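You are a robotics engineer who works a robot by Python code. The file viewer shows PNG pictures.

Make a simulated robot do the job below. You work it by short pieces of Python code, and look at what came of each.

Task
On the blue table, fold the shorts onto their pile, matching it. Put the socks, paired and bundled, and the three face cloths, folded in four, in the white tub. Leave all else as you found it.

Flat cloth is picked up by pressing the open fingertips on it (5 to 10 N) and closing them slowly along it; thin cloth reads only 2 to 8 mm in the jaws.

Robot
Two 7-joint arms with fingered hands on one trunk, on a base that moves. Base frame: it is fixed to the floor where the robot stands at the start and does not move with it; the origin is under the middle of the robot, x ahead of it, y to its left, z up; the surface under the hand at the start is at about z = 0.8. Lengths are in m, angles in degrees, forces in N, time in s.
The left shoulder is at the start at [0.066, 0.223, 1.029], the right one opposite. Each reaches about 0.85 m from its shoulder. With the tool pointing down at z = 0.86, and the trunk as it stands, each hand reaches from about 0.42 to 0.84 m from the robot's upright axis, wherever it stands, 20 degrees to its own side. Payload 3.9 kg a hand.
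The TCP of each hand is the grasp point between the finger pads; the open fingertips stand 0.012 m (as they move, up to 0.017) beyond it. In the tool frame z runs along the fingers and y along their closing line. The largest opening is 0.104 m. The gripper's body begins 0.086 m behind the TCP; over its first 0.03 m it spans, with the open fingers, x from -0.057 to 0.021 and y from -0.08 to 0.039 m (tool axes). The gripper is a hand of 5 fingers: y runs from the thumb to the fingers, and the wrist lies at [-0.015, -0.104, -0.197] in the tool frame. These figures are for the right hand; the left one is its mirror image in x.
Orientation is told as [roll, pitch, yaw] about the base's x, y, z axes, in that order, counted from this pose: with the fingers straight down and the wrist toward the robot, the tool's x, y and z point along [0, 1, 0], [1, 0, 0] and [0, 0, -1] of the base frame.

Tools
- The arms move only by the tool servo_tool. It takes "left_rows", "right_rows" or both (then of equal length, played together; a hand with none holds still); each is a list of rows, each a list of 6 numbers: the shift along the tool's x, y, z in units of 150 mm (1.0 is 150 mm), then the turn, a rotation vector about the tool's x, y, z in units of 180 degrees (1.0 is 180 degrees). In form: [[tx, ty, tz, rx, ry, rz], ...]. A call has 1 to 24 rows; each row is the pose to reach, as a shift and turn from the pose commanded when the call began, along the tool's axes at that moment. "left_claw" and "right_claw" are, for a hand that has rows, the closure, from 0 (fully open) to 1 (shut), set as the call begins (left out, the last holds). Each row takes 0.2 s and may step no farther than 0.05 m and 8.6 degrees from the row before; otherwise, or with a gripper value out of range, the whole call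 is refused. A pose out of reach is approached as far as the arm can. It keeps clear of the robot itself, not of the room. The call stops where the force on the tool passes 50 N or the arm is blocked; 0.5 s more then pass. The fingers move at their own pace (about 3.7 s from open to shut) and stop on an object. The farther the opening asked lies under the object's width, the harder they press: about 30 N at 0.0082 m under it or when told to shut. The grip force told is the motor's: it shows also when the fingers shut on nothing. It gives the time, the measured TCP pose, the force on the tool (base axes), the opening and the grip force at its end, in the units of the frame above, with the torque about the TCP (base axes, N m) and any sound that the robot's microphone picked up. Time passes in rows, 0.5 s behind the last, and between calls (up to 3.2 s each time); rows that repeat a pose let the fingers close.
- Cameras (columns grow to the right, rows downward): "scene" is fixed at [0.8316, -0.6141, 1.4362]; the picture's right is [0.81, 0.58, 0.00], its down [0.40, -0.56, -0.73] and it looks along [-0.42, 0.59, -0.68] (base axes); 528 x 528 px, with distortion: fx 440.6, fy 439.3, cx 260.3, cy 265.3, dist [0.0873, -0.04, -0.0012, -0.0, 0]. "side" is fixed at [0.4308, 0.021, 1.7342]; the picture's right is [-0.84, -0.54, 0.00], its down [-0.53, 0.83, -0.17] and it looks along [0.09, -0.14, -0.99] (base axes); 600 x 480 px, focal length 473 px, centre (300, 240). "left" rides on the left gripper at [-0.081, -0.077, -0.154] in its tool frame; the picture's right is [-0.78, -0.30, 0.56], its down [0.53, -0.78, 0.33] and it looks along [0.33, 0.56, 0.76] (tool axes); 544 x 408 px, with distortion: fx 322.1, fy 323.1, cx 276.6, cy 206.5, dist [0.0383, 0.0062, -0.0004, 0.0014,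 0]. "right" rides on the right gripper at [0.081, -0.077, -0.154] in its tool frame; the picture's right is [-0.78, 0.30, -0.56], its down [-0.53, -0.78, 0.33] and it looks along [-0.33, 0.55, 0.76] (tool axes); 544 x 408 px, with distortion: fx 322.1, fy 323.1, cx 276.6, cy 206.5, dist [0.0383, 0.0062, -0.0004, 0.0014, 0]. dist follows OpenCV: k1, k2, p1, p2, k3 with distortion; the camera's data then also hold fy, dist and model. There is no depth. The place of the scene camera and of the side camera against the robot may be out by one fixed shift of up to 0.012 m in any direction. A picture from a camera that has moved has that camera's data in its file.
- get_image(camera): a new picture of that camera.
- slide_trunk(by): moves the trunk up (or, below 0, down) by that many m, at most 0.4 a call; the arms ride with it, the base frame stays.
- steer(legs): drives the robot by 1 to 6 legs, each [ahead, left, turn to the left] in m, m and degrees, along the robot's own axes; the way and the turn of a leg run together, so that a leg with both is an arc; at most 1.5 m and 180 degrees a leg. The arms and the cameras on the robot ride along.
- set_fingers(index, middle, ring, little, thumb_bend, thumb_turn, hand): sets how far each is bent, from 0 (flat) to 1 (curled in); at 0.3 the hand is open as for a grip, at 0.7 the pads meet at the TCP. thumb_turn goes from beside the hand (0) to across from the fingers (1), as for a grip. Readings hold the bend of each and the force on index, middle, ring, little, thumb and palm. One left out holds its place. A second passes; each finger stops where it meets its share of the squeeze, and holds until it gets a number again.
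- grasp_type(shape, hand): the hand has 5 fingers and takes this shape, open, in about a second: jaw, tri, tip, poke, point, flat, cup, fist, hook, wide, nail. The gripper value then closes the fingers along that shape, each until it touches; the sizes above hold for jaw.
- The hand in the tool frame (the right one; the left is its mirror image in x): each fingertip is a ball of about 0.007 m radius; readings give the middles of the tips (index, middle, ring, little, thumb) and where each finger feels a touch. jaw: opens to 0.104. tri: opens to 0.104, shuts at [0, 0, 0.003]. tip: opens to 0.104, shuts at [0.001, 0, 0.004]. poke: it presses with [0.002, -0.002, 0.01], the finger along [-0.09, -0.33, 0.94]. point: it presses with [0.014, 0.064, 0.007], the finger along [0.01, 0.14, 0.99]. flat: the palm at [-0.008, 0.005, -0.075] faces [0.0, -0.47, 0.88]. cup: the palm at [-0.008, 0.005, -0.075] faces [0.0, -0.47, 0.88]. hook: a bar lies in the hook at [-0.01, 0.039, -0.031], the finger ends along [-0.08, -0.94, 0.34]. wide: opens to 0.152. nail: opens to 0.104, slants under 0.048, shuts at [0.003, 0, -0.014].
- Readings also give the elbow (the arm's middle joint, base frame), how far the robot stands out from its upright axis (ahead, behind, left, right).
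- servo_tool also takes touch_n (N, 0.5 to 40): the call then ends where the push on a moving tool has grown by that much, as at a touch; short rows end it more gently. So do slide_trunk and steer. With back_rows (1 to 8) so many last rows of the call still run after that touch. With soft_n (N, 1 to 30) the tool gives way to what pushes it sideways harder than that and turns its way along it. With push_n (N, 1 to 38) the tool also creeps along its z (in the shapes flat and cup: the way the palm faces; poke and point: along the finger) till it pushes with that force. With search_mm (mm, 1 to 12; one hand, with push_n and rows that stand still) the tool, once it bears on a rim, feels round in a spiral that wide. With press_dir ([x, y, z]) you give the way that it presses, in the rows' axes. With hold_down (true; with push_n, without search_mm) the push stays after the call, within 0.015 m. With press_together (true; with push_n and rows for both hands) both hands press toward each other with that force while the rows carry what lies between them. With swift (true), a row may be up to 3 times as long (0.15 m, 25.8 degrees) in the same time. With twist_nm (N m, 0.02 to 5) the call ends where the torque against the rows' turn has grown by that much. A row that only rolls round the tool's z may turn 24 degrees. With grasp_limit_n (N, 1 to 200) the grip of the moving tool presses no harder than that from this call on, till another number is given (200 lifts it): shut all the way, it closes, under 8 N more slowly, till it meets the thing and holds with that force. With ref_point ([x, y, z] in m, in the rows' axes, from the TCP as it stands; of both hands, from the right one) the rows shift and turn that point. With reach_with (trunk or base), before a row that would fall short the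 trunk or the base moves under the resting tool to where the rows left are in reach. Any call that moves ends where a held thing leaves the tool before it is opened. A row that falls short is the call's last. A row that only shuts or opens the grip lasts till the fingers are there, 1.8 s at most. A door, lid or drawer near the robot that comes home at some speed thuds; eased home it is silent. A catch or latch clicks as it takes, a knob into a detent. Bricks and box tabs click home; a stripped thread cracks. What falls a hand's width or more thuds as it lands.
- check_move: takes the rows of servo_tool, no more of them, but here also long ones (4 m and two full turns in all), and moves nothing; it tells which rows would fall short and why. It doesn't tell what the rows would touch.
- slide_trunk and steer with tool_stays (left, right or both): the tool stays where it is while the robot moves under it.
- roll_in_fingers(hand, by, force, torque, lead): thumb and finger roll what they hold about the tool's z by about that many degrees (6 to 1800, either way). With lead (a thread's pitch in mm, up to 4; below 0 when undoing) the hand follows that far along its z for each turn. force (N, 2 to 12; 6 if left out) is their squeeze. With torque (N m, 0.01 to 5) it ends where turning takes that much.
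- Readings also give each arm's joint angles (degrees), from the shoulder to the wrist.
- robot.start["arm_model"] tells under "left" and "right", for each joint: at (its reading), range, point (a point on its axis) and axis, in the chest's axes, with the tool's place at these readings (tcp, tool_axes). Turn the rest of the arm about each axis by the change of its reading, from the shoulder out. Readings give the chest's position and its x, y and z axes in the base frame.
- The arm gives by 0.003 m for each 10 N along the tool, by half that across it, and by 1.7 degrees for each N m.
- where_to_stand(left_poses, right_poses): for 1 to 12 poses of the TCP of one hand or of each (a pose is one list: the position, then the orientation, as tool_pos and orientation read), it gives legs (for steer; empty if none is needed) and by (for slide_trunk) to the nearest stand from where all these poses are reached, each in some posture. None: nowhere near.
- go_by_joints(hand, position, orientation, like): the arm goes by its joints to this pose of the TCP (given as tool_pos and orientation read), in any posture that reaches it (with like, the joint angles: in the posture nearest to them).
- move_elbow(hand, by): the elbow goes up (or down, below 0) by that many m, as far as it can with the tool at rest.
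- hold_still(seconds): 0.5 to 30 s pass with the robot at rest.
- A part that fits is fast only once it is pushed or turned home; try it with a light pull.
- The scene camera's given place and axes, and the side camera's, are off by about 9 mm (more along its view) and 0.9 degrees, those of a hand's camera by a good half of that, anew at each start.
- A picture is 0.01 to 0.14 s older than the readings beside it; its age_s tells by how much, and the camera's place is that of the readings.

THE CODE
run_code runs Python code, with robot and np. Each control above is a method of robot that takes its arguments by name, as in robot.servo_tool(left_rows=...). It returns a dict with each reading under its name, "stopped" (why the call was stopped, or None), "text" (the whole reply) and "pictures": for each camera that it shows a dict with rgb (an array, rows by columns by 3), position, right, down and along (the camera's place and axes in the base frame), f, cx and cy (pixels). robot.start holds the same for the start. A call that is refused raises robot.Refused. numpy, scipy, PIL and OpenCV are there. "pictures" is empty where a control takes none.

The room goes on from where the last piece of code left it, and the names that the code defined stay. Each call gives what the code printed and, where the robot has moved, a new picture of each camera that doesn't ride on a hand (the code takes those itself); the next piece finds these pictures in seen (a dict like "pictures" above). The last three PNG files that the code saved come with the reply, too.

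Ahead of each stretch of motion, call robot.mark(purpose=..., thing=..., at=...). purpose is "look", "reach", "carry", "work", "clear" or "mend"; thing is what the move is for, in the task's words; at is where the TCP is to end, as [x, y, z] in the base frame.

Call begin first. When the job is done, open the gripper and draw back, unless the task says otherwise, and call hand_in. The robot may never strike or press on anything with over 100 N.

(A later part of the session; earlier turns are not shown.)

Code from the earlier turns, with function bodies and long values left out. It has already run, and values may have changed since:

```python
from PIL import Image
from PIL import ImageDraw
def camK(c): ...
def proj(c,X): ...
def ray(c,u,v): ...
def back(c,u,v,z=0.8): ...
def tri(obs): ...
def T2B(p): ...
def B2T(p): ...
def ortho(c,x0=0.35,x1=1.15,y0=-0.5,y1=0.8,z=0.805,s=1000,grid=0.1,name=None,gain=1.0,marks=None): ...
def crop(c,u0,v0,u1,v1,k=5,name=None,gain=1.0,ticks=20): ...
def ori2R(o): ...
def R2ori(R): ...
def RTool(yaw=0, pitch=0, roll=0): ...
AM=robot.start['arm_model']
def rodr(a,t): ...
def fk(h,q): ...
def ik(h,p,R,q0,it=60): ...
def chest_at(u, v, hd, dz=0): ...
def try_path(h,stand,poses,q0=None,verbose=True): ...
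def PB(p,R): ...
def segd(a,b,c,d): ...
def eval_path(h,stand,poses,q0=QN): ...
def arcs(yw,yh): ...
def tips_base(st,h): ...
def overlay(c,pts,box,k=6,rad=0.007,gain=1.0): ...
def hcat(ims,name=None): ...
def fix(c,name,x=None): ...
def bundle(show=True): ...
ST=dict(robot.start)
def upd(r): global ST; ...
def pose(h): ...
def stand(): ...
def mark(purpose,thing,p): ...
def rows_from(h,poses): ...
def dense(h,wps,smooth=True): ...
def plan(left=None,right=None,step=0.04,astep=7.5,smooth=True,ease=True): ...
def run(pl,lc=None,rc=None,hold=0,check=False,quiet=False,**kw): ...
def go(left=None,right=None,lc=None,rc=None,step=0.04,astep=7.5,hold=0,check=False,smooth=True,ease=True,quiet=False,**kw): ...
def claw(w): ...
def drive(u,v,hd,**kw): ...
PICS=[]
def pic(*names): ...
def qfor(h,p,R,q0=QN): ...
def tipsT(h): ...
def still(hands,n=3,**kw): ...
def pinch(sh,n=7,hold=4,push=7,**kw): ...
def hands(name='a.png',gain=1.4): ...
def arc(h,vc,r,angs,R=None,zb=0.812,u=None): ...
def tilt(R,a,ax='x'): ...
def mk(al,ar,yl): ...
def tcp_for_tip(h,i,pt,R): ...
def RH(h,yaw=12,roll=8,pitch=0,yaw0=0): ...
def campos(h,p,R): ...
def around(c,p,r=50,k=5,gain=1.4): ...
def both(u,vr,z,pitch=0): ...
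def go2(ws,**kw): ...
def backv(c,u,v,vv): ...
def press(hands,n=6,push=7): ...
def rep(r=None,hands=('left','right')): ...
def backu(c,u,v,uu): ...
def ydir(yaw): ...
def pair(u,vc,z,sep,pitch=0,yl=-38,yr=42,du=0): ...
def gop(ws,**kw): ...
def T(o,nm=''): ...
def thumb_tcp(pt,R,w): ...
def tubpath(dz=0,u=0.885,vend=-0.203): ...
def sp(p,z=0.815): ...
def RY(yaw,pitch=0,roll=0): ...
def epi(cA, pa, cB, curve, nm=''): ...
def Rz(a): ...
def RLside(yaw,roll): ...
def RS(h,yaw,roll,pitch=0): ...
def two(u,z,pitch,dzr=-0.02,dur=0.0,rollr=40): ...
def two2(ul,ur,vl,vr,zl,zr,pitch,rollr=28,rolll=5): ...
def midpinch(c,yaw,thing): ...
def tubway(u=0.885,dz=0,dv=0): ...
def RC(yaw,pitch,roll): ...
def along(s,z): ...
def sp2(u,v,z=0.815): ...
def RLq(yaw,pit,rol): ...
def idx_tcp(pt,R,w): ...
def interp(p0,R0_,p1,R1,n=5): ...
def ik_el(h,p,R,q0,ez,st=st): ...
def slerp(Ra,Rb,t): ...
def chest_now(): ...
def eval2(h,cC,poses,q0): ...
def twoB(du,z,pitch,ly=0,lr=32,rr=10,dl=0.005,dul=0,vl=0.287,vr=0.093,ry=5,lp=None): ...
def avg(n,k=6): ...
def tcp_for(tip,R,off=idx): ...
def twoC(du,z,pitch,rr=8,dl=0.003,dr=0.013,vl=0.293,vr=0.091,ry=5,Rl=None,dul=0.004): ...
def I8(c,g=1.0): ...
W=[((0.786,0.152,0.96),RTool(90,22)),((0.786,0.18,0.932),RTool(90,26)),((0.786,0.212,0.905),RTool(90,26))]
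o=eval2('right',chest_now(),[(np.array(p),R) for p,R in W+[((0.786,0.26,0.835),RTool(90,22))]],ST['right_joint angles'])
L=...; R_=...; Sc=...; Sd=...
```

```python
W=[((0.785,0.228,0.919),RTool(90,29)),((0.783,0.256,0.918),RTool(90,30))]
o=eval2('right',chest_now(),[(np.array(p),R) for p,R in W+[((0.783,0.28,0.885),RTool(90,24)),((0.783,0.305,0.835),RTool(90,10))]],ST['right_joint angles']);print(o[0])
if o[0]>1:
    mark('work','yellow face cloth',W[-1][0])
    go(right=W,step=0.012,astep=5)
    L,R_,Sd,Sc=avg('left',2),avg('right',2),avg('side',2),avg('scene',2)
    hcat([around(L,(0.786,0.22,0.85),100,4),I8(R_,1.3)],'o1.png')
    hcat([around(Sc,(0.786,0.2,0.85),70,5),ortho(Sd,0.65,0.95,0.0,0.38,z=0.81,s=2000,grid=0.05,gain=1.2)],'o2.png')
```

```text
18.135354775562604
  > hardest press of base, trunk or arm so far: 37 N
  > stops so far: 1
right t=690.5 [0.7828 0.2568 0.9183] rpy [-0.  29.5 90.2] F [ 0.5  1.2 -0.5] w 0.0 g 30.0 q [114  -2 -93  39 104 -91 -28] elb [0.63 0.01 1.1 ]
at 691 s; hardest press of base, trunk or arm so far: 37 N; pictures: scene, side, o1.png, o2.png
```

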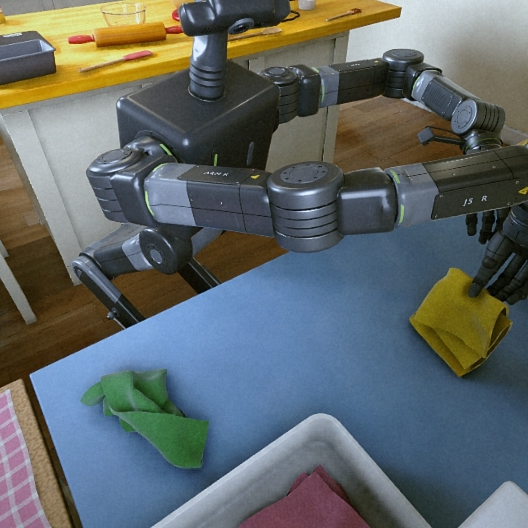

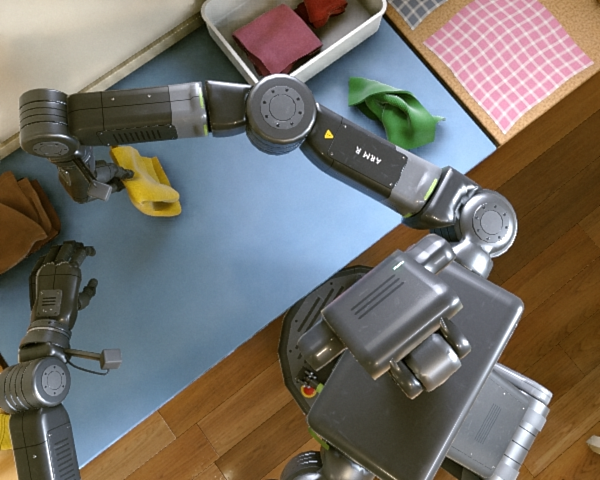

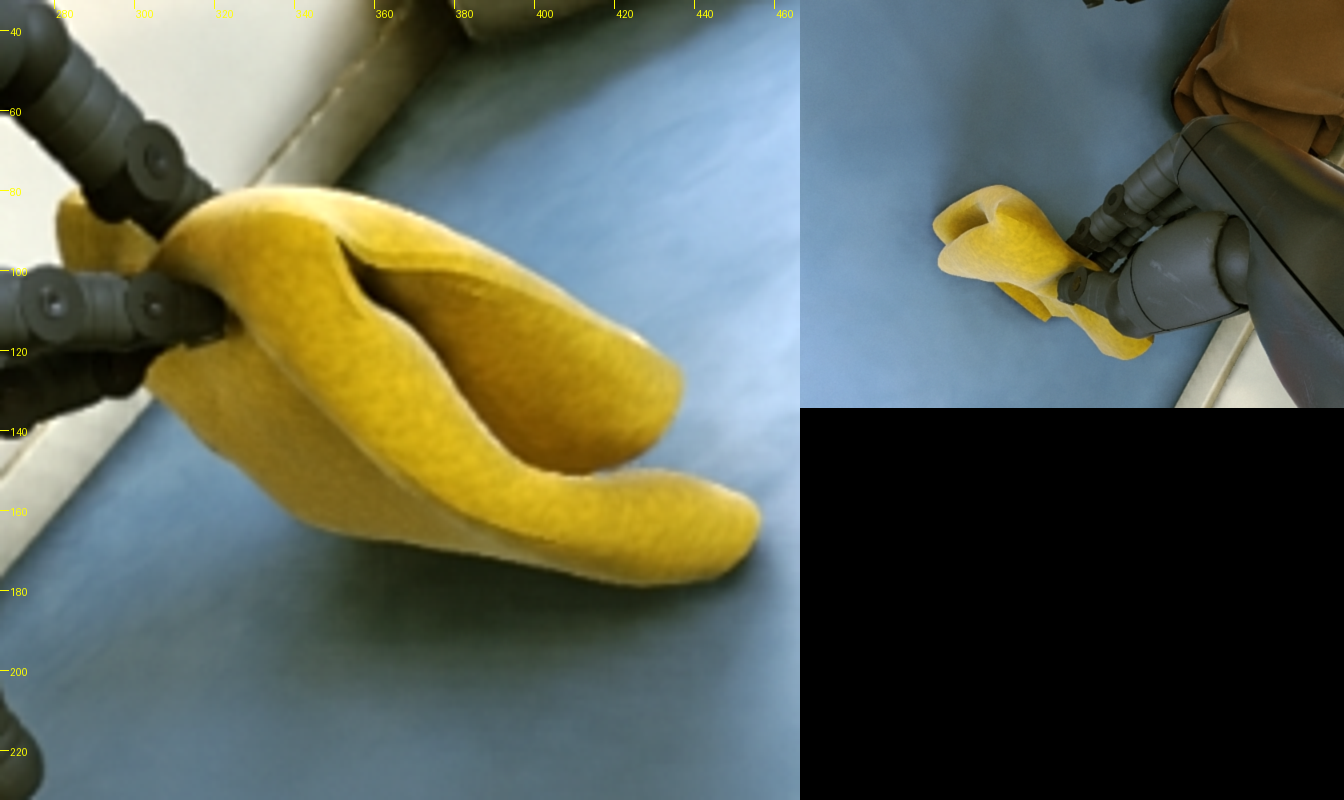

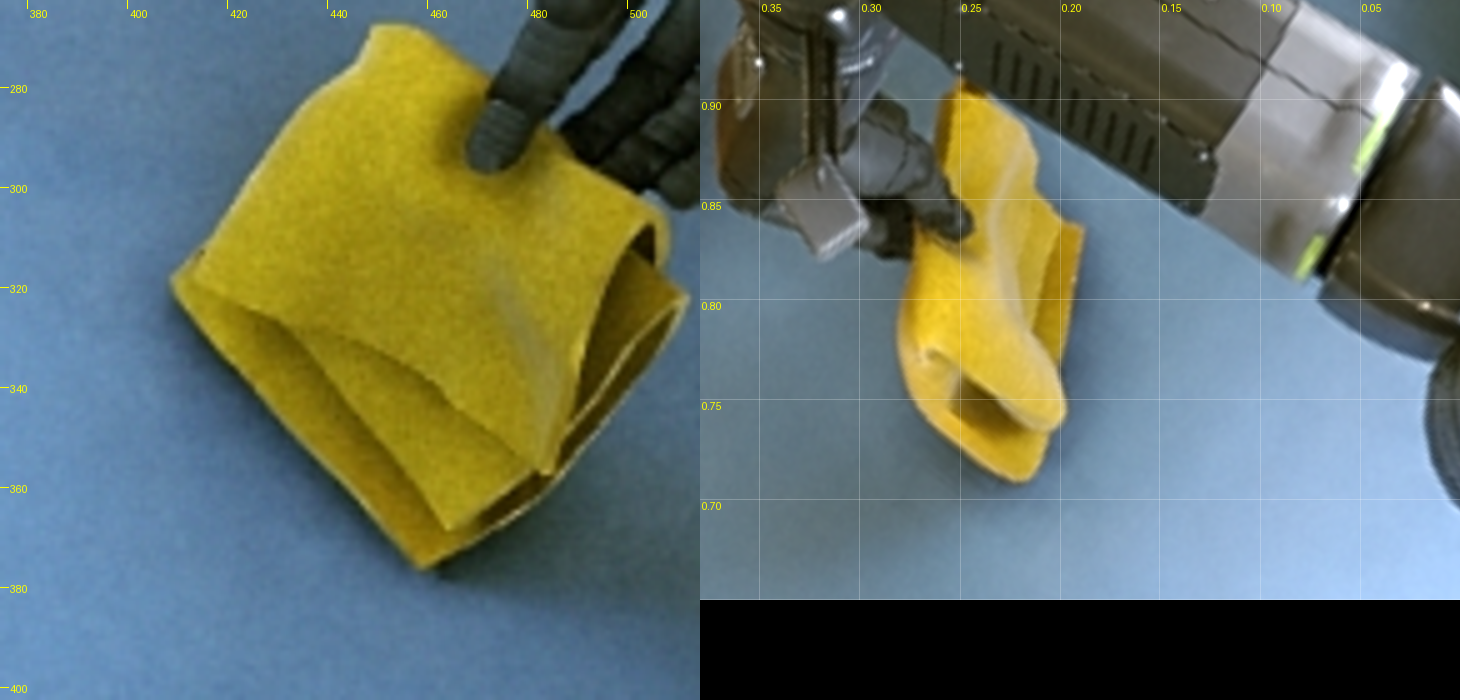

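```python
W=[((0.782,0.260,0.896),RTool(90,30)),((0.781,0.274,0.871),RTool(91,28)),((0.78,0.289,0.848),RTool(92,26))]
o=eval2('right',chest_now(),[(np.array(p),R) for p,R in W],ST['right_joint angles']);print(o[0])
if o[0]>1:
    mark('work','yellow face cloth',W[-1][0])
    go(right=W,step=0.012,astep=5)
    L,R_,Sd,Sc=avg('left',2),avg('right',2),avg('side',2),avg('scene',2)
    hcat([around(L,(0.786,0.26,0.83),110,4),I8(R_,1.3)],'o1.png')
    hcat([around(Sc,(0.786,0.24,0.83),70,5),ortho(Sd,0.65,0.95,0.0,0.38,z=0.81,s=2000,grid=0.05,gain=1.2)],'o2.png')
```

```text
17.250730175269695
  > hardest press of base, trunk or arm so far: 37 N
  > stops so far: 1
right t=692.8 [0.7802 0.2883 0.8479] rpy [-0.1 26.4 91.6] F [-0.1  1.   0.2] w 0.0 g 30.7 q [107  -5 -95  37 104 -82 -30] elb [0.63 0.02 1.06]
at 693 s; hardest press of base, trunk or arm so far: 37 N; pictures: scene, side, o1.png, o2.png
```

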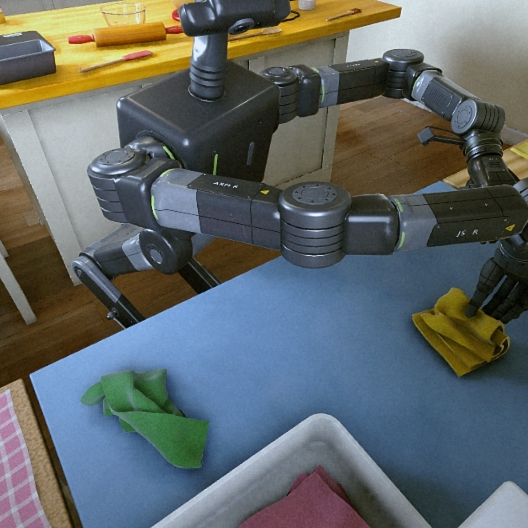

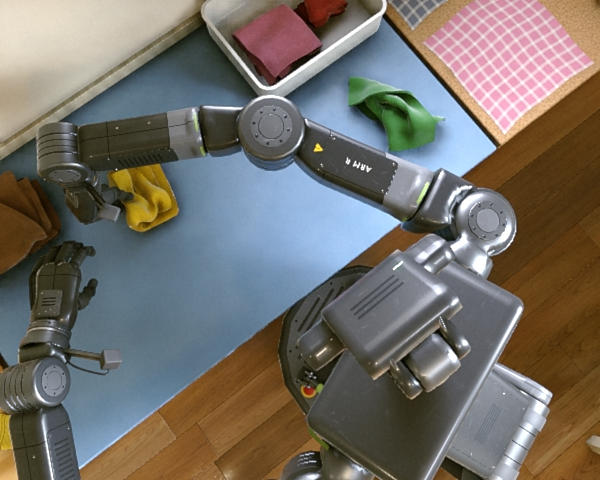

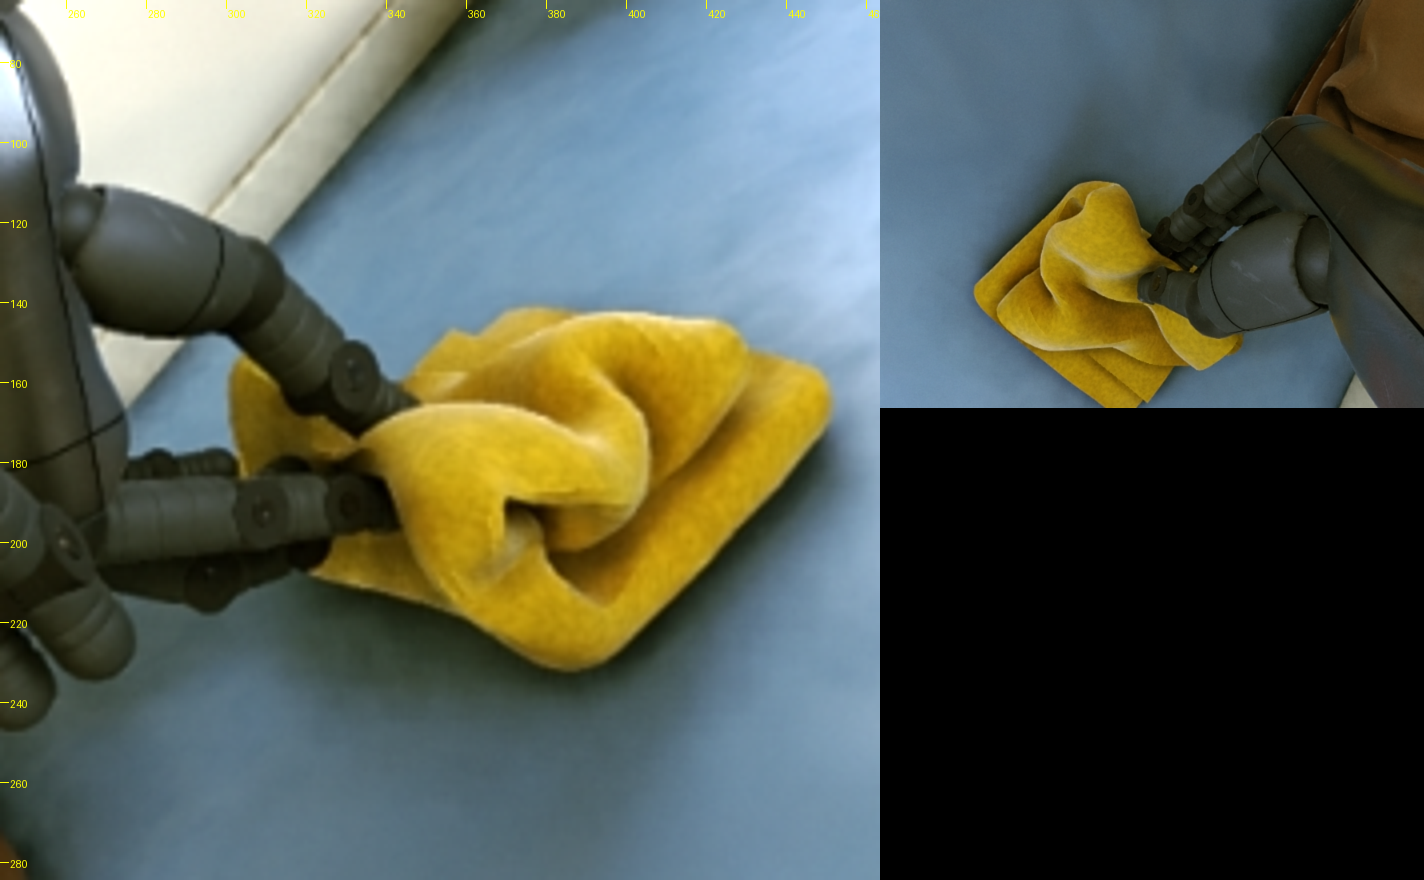

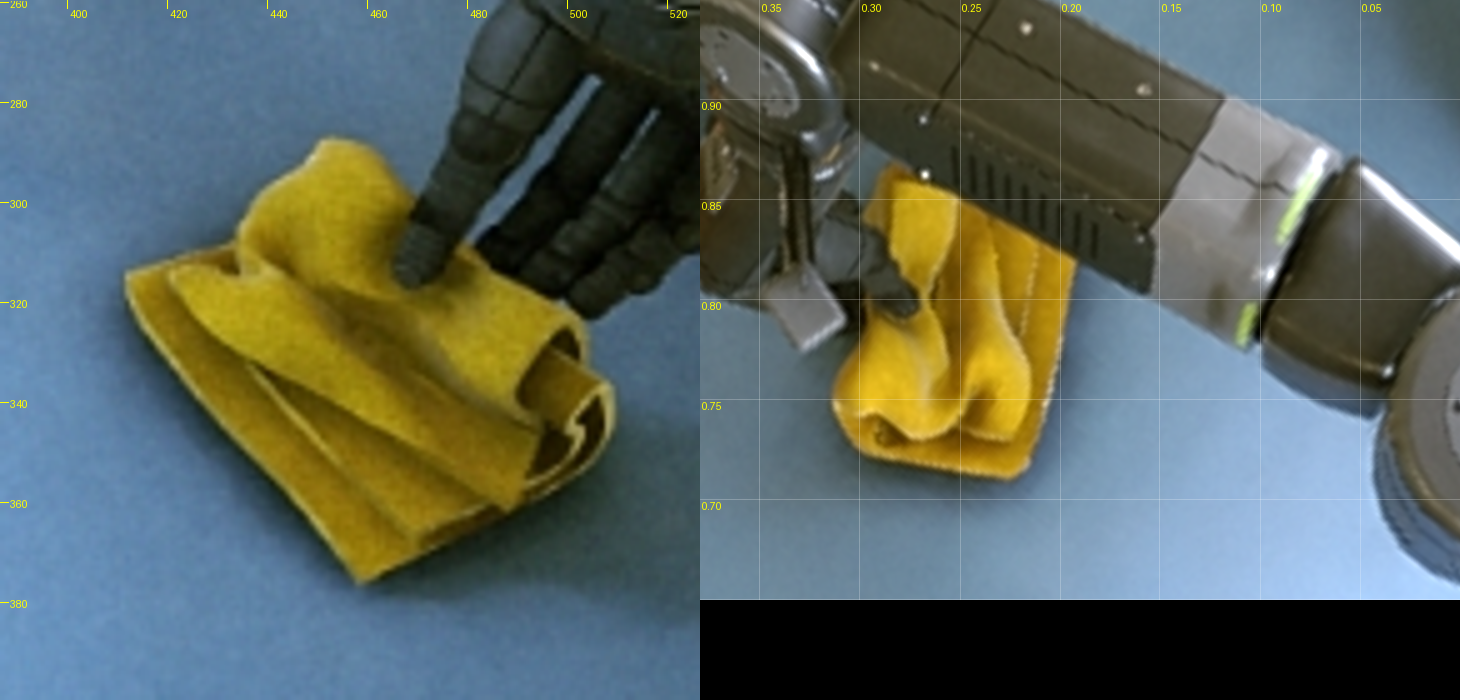

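```python
W=[((0.78,0.274,0.878),RTool(90,28)),((0.779,0.258,0.906),RTool(84,31)),((0.779,0.246,0.902),RTool(77,34))]
o=eval2('right',chest_now(),[(np.array(p),R) for p,R in W],ST['right_joint angles']);print(o[0])
if o[0]>1:
    mark('work','yellow face cloth',W[-1][0])
    go(right=W,step=0.014,astep=5)
    L,R_,Sd,Sc=avg('left',2),avg('right',2),avg('side',2),avg('scene',2)
    hcat([around(L,(0.786,0.23,0.84),100,4),I8(R_,1.3)],'o1.png')
    hcat([around(Sc,(0.786,0.22,0.84),70,5),ortho(Sd,0.65,0.95,0.0,0.38,z=0.81,s=2000,grid=0.05,gain=1.2)],'o2.png')
```

```text
18.889285879303223
  > hardest press of base, trunk or arm so far: 37 N
  > stops so far: 1
right t=694.9 [0.779  0.2459 0.9022] rpy [ 0.  34.2 77.2] F [ 0.3  1.  -0.7] w 0.0 g 30.0 q [113  -3 -95  39 102 -92 -16] elb [0.64 0.01 1.09]
at 695 s; hardest press of base, trunk or arm so far: 37 N; pictures: scene, side, o1.png, o2.png
```

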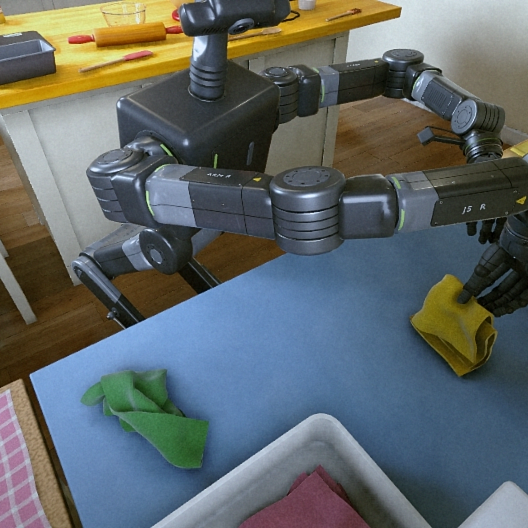

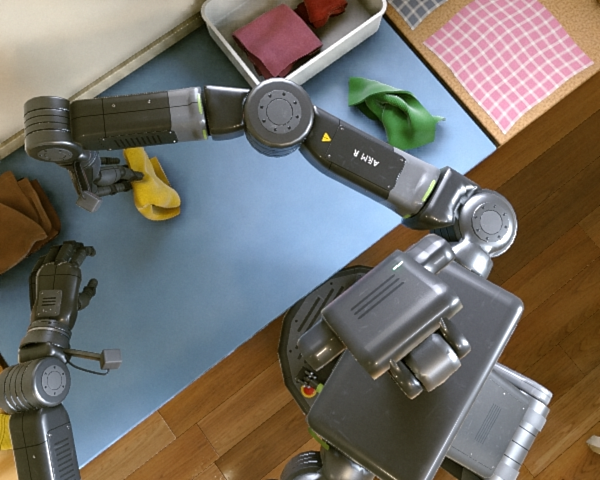

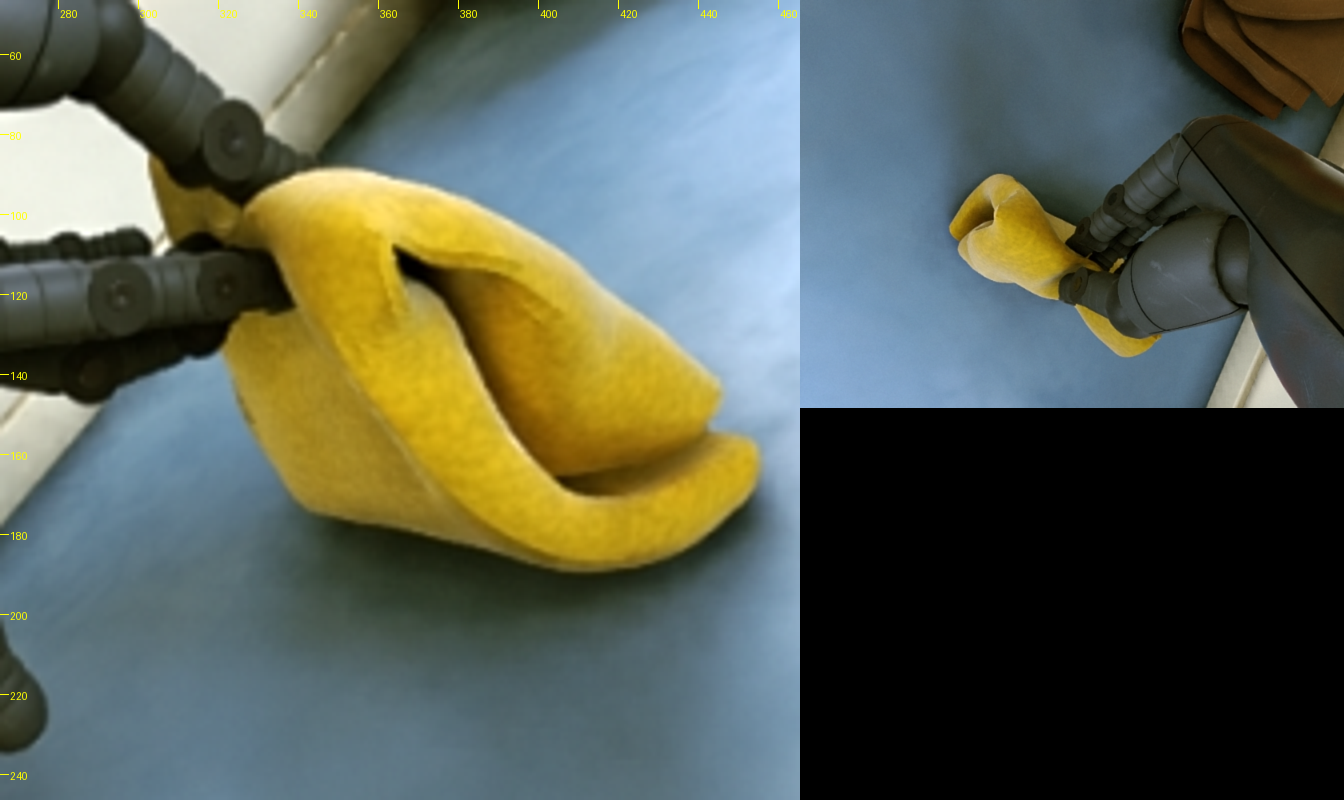

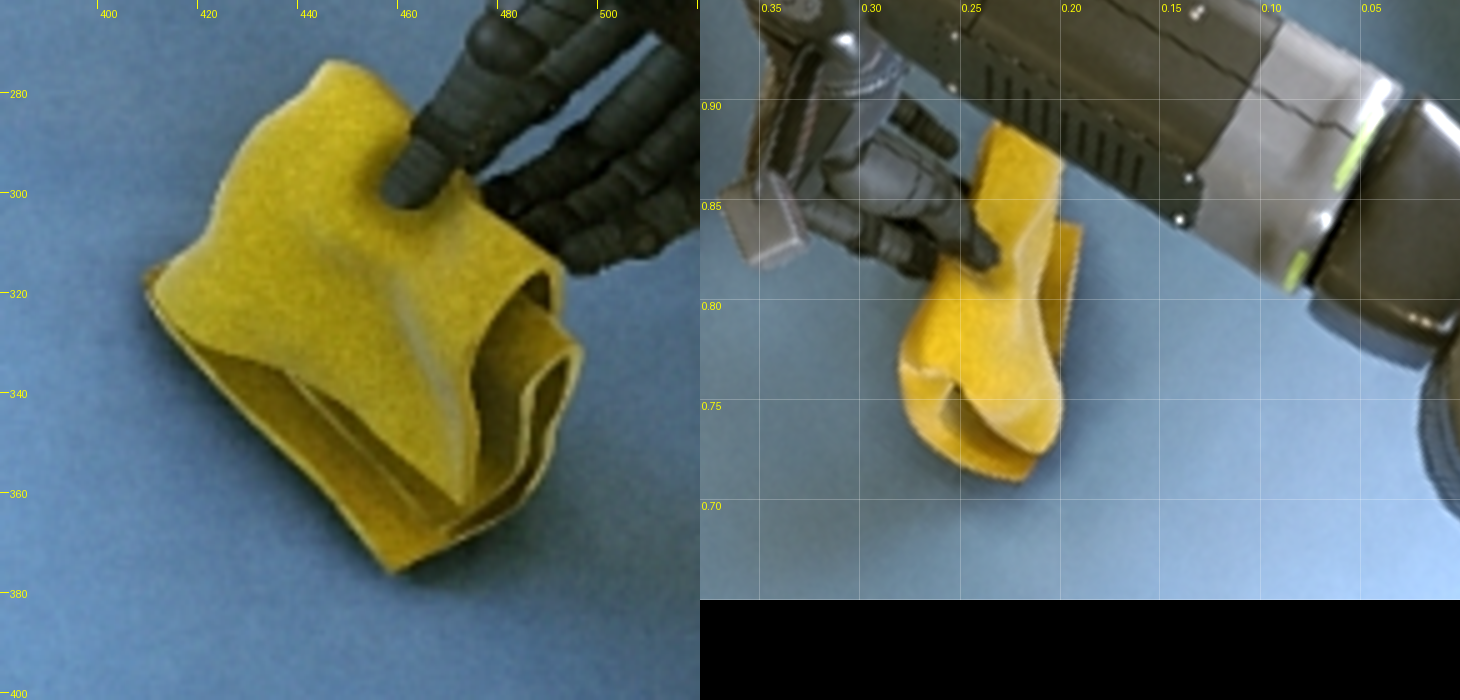

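```python
print([np.round(B2T(back(Sc,473,362,z)),3).tolist() for z in (0.815,0.825,0.835)])
W=[((0.779,0.249,0.889),RTool(77,34)),((0.783,0.273,0.878),RTool(78,31)),((0.786,0.294,0.861),RTool(79,27)),((0.787,0.304,0.843),RTool(80,24))]
o=eval2('right',chest_now(),[(np.array(p),R) for p,R in W],ST['right_joint angles']);print(o[0])
if o[0]>1:
    mark('work','yellow face cloth',W[-1][0])
    go(right=W,step=0.011,astep=5)
    L,R_,Sd,Sc=avg('left',2),avg('right',2),avg('side',2),avg('scene',2)
    hcat([around(L,(0.786,0.26,0.83),110,4),I8(R_,1.3)],'o1.png')
    hcat([around(Sc,(0.786,0.24,0.83),70,5),ortho(Sd,0.65,0.95,0.0,0.38,z=0.81,s=2000,grid=0.05,gain=1.2)],'o2.png')
```

```text
[[0.836, 0.219, 0.815], [0.839, 0.21, 0.825], [0.841, 0.202, 0.835]]
10.786084346372082
  > hardest press of base, trunk or arm so far: 37 N
  > stops so far: 1
right t=697.3 [0.7873 0.3043 0.843 ] rpy [ 0.1 23.6 79.8] F [ 0.1  1.  -0.3] w 0.0 g 30.2 q [106  -6 -92  34  99 -79 -20] elb [0.63 0.03 1.06]
at 697 s; hardest press of base, trunk or arm so far: 37 N; pictures: scene, side, o1.png, o2.png
```

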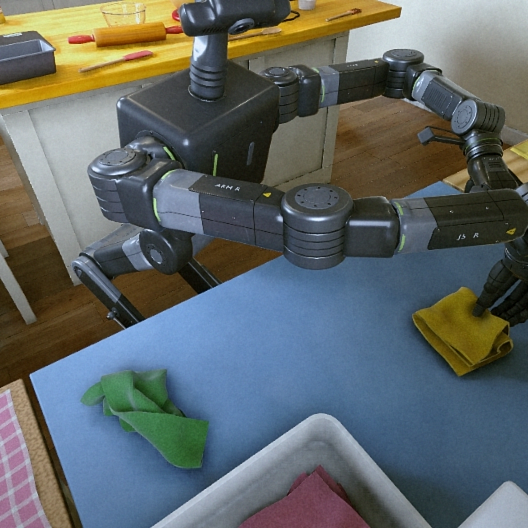

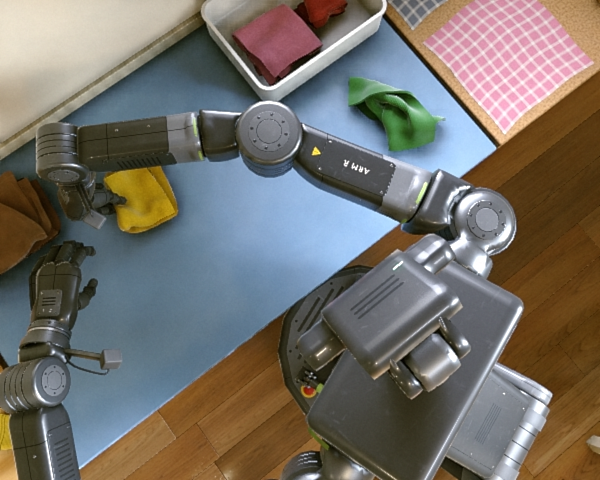

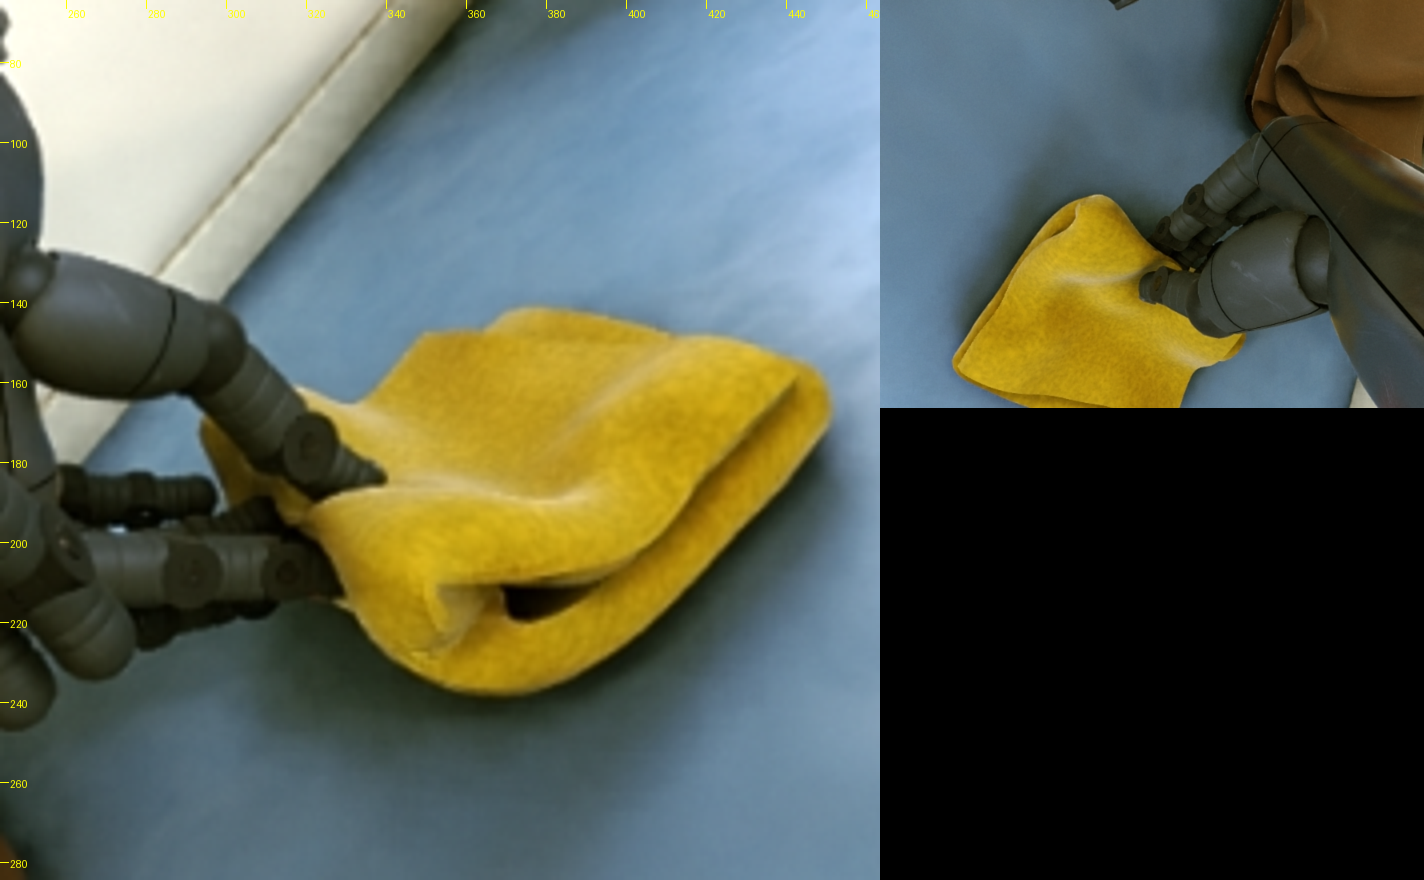

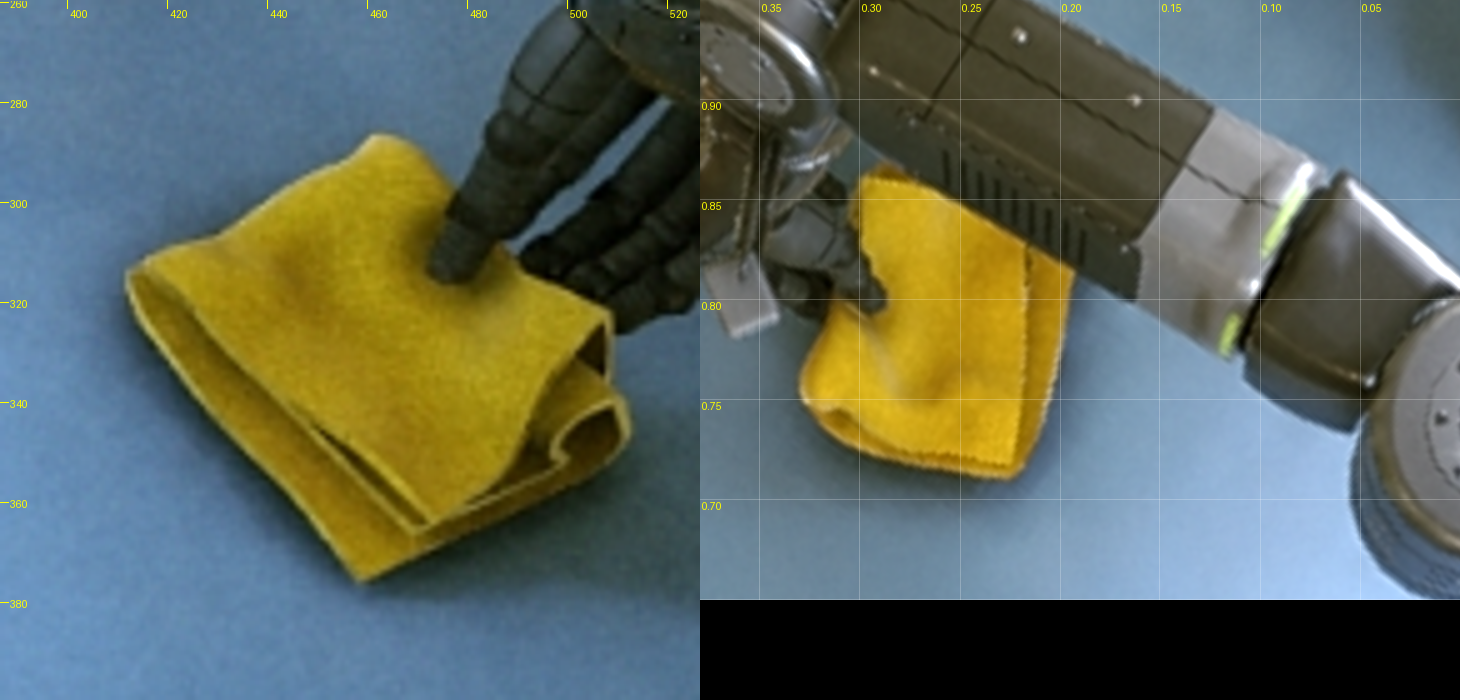

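```python
def pinkfrac(c):
    a=c['rgb'].astype(float);return ((a[...,0]>a[...,1]*1.5)&(a[...,2]>a[...,1]*0.95)&(a[...,0]>60)).mean()
ids=[i for i,c in enumerate(PICS) if c['name']=='right' and pinkfrac(c)>0.04]
print(ids)
ims=[]
for i in ids[-24:]:
    im=I8(PICS[i],1.3).resize((272,204));ImageDraw.Draw(im).text((4,4),'%d %s'%(i,np.round(B2T(PICS[i]['position']),2)),fill=(255,255,0));ims.append(im)
O=Image.new('RGB',(272*6,204*4))
for k,im in enumerate(ims):O.paste(im,(272*(k%6),204*(k//6)))
O.save('o1.png')
```

```text
[51, 53, 58, 62, 68, 72, 97, 100, 106, 110, 113, 116, 123, 127, 132, 136, 140, 142, 148, 152, 156, 159, 166, 169, 175, 179, 185, 189, 221, 225, 253, 257, 261, 265, 285, 311, 315, 319, 323]
at 697 s; hardest press of base, trunk or arm so far: 37 N; pictures: o1.png
```

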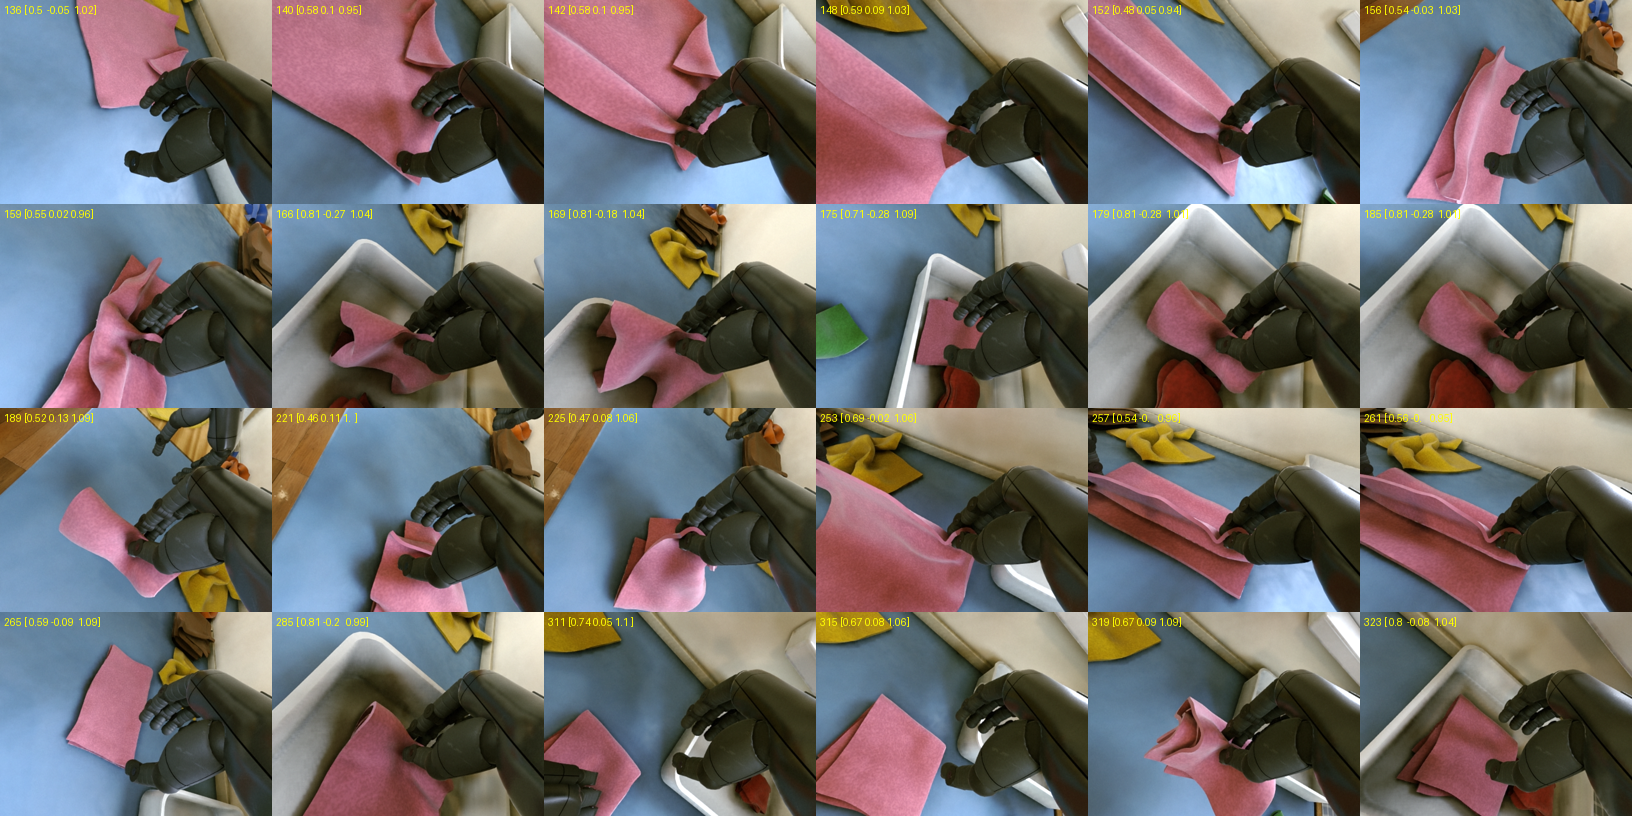

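```python
print([(i,PICS[i]['name']) for i in range(314,328)])
ims=[crop(PICS[319],120,150,380,400,3,gain=1.4)]
for i in range(316,321):
    if PICS[i]['name'] in('scene',): ims.append(around(PICS[i],(0.75,0.16,0.9),110,3))
hcat(ims,'o1.png')
hcat([I8(PICS[i],1.3) for i in range(316,321) if PICS[i]['name'] in('left','side')],'o2.png')
```

```text
[(314, 'left'), (315, 'right'), (316, 'side'), (317, 'scene'), (318, 'left'), (319, 'right'), (320, 'side'), (321, 'scene'), (322, 'left'), (323, 'right'), (324, 'side'), (325, 'scene'), (326, 'left'), (327, 'right')]
at 697 s; hardest press of base, trunk or arm so far: 37 N; pictures: o1.png, o2.png
```

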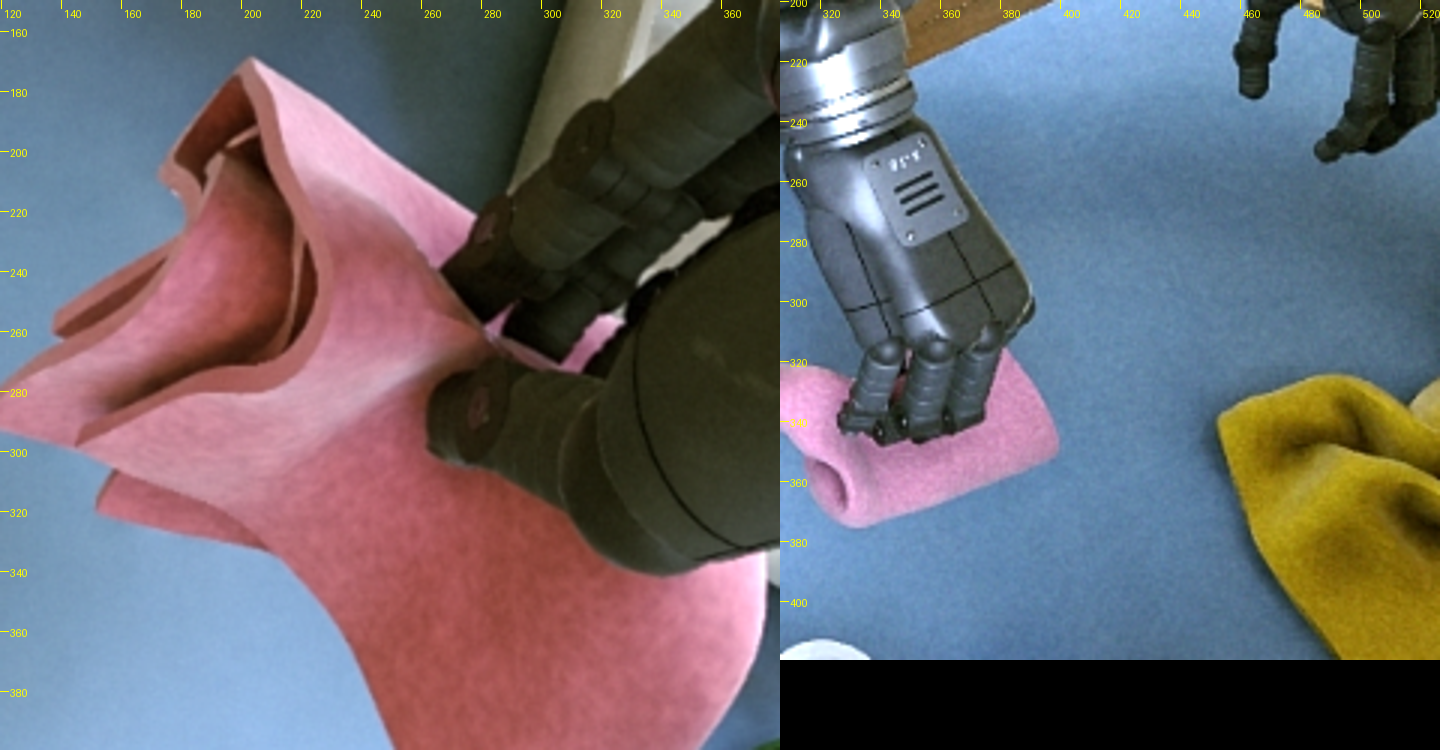

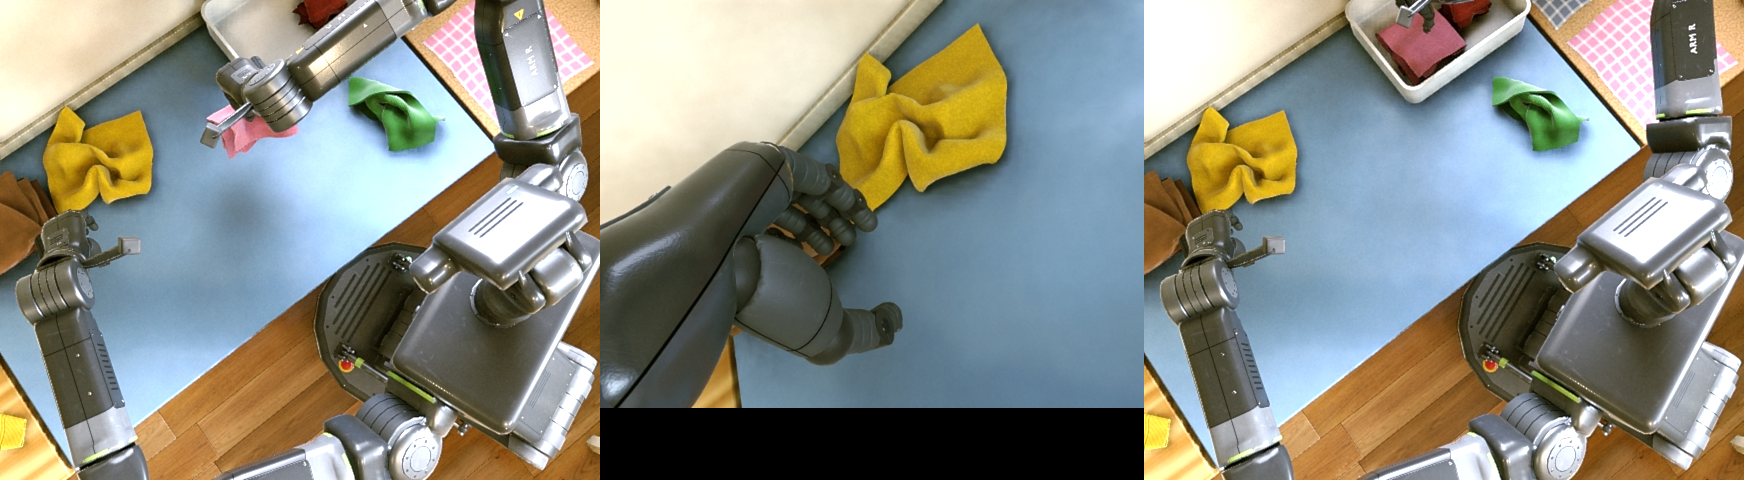

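```python
W=[((0.789,0.312,0.875),RTool(75,18)),((0.785,0.295,0.905),RTool(35,5)),((0.78,0.28,0.89),RTool(-5,0))]
o=eval2('right',chest_now(),[(np.array(p),R) for p,R in W+[((0.78,0.283,0.822),RTool(-7))]],ST['right_joint angles']);print(o[0])
if o[1] is not None:
    for a,b in zip(o[1],o[2]): print(np.round(a[3],2),np.round(b))
print(AM['right']['_r'])
```

```text
20.85817247390641
[0.64 0.01 1.06] [105.  -2. -83.  42.  92. -79. -11.]
[ 0.67 -0.06  1.08] [109.  11. -87.  74.  72. -75.  50.]
[ 0.65 -0.03  1.1 ] [113.   5. -96.  75.  66. -91.  95.]
[ 0.66 -0.02  1.05] [105.   4. -98.  75.  59. -89. 100.]
[[ -66.  170.]
 [ -23.  147.]
 [-147.  147.]
 [   2.  144.]
 [-164.  164.]
 [-115.  115.]
 [-172.  172.]]
at 697 s; hardest press of base, trunk or arm so far: 37 N; pictures: none, as the robot has not moved
```

```python
mark('clear','yellow face cloth',(0.78,0.28,0.89))
still(['right'],1,right_claw=claw(0.04))
go(right=W,left=[((0.675,0.41,0.93),RTool(-30,-22)),((0.645,0.45,0.97),RTool(-20,-16)),((0.63,0.47,0.99),RTool(-15,-12))],rc=claw(0.066),step=0.035)
L,R_,Sd,Sc=avg('left',2),avg('right',2),avg('side',2),avg('scene',3)
hcat([around(L,(0.786,0.26,0.83),80,4),I8(R_,1.3),around(Sc,(0.786,0.26,0.82),60,5)],'o1.png')
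hcat([ortho(Sc,0.67,0.9,0.15,0.38,z=0.815,s=2500,grid=0.05,gain=1.3),ortho(R_,0.67,0.9,0.15,0.38,z=0.82,s=2500,grid=0.05,gain=1.3),ortho(L,0.67,0.9,0.15,0.38,z=0.82,s=2500,grid=0.05,gain=1.3)],'o2.png')
```

```text
> hardest press of base, trunk or arm so far: 37 N
  > stops so far: 1
right t=698.6 [0.7875 0.3042 0.8431] rpy [-0.  23.6 79.7] F [-0.1  1.1 -0.4] w 0.0407 g 0.1 q [106  -6 -92  34  99 -79 -20] elb [0.63 0.03 1.06]
  > hardest press of base, trunk or arm so far: 37 N
  > stops so far: 1
left t=702.3 [0.63   0.4688 0.9897] rpy [  0.2 -12.1 -15.1] F [0.4 0.4 1.1] w 0.0399 g 0.0 q [118  68 -86 109  95 -58   9] elb [0.22 0.61 1.07]
right t=702.3 [0.7795 0.2801 0.8899] rpy [-0.1  0.3 -4.6] F [-0.1  1.2  0.1] w 0.065 g 0.1 q [ 120    3 -107   75   75  -83   97] elb [ 0.64 -0.03  1.13]
at 702 s; hardest press of base, trunk or arm so far: 37 N; pictures: scene, side, o1.png, o2.png
```

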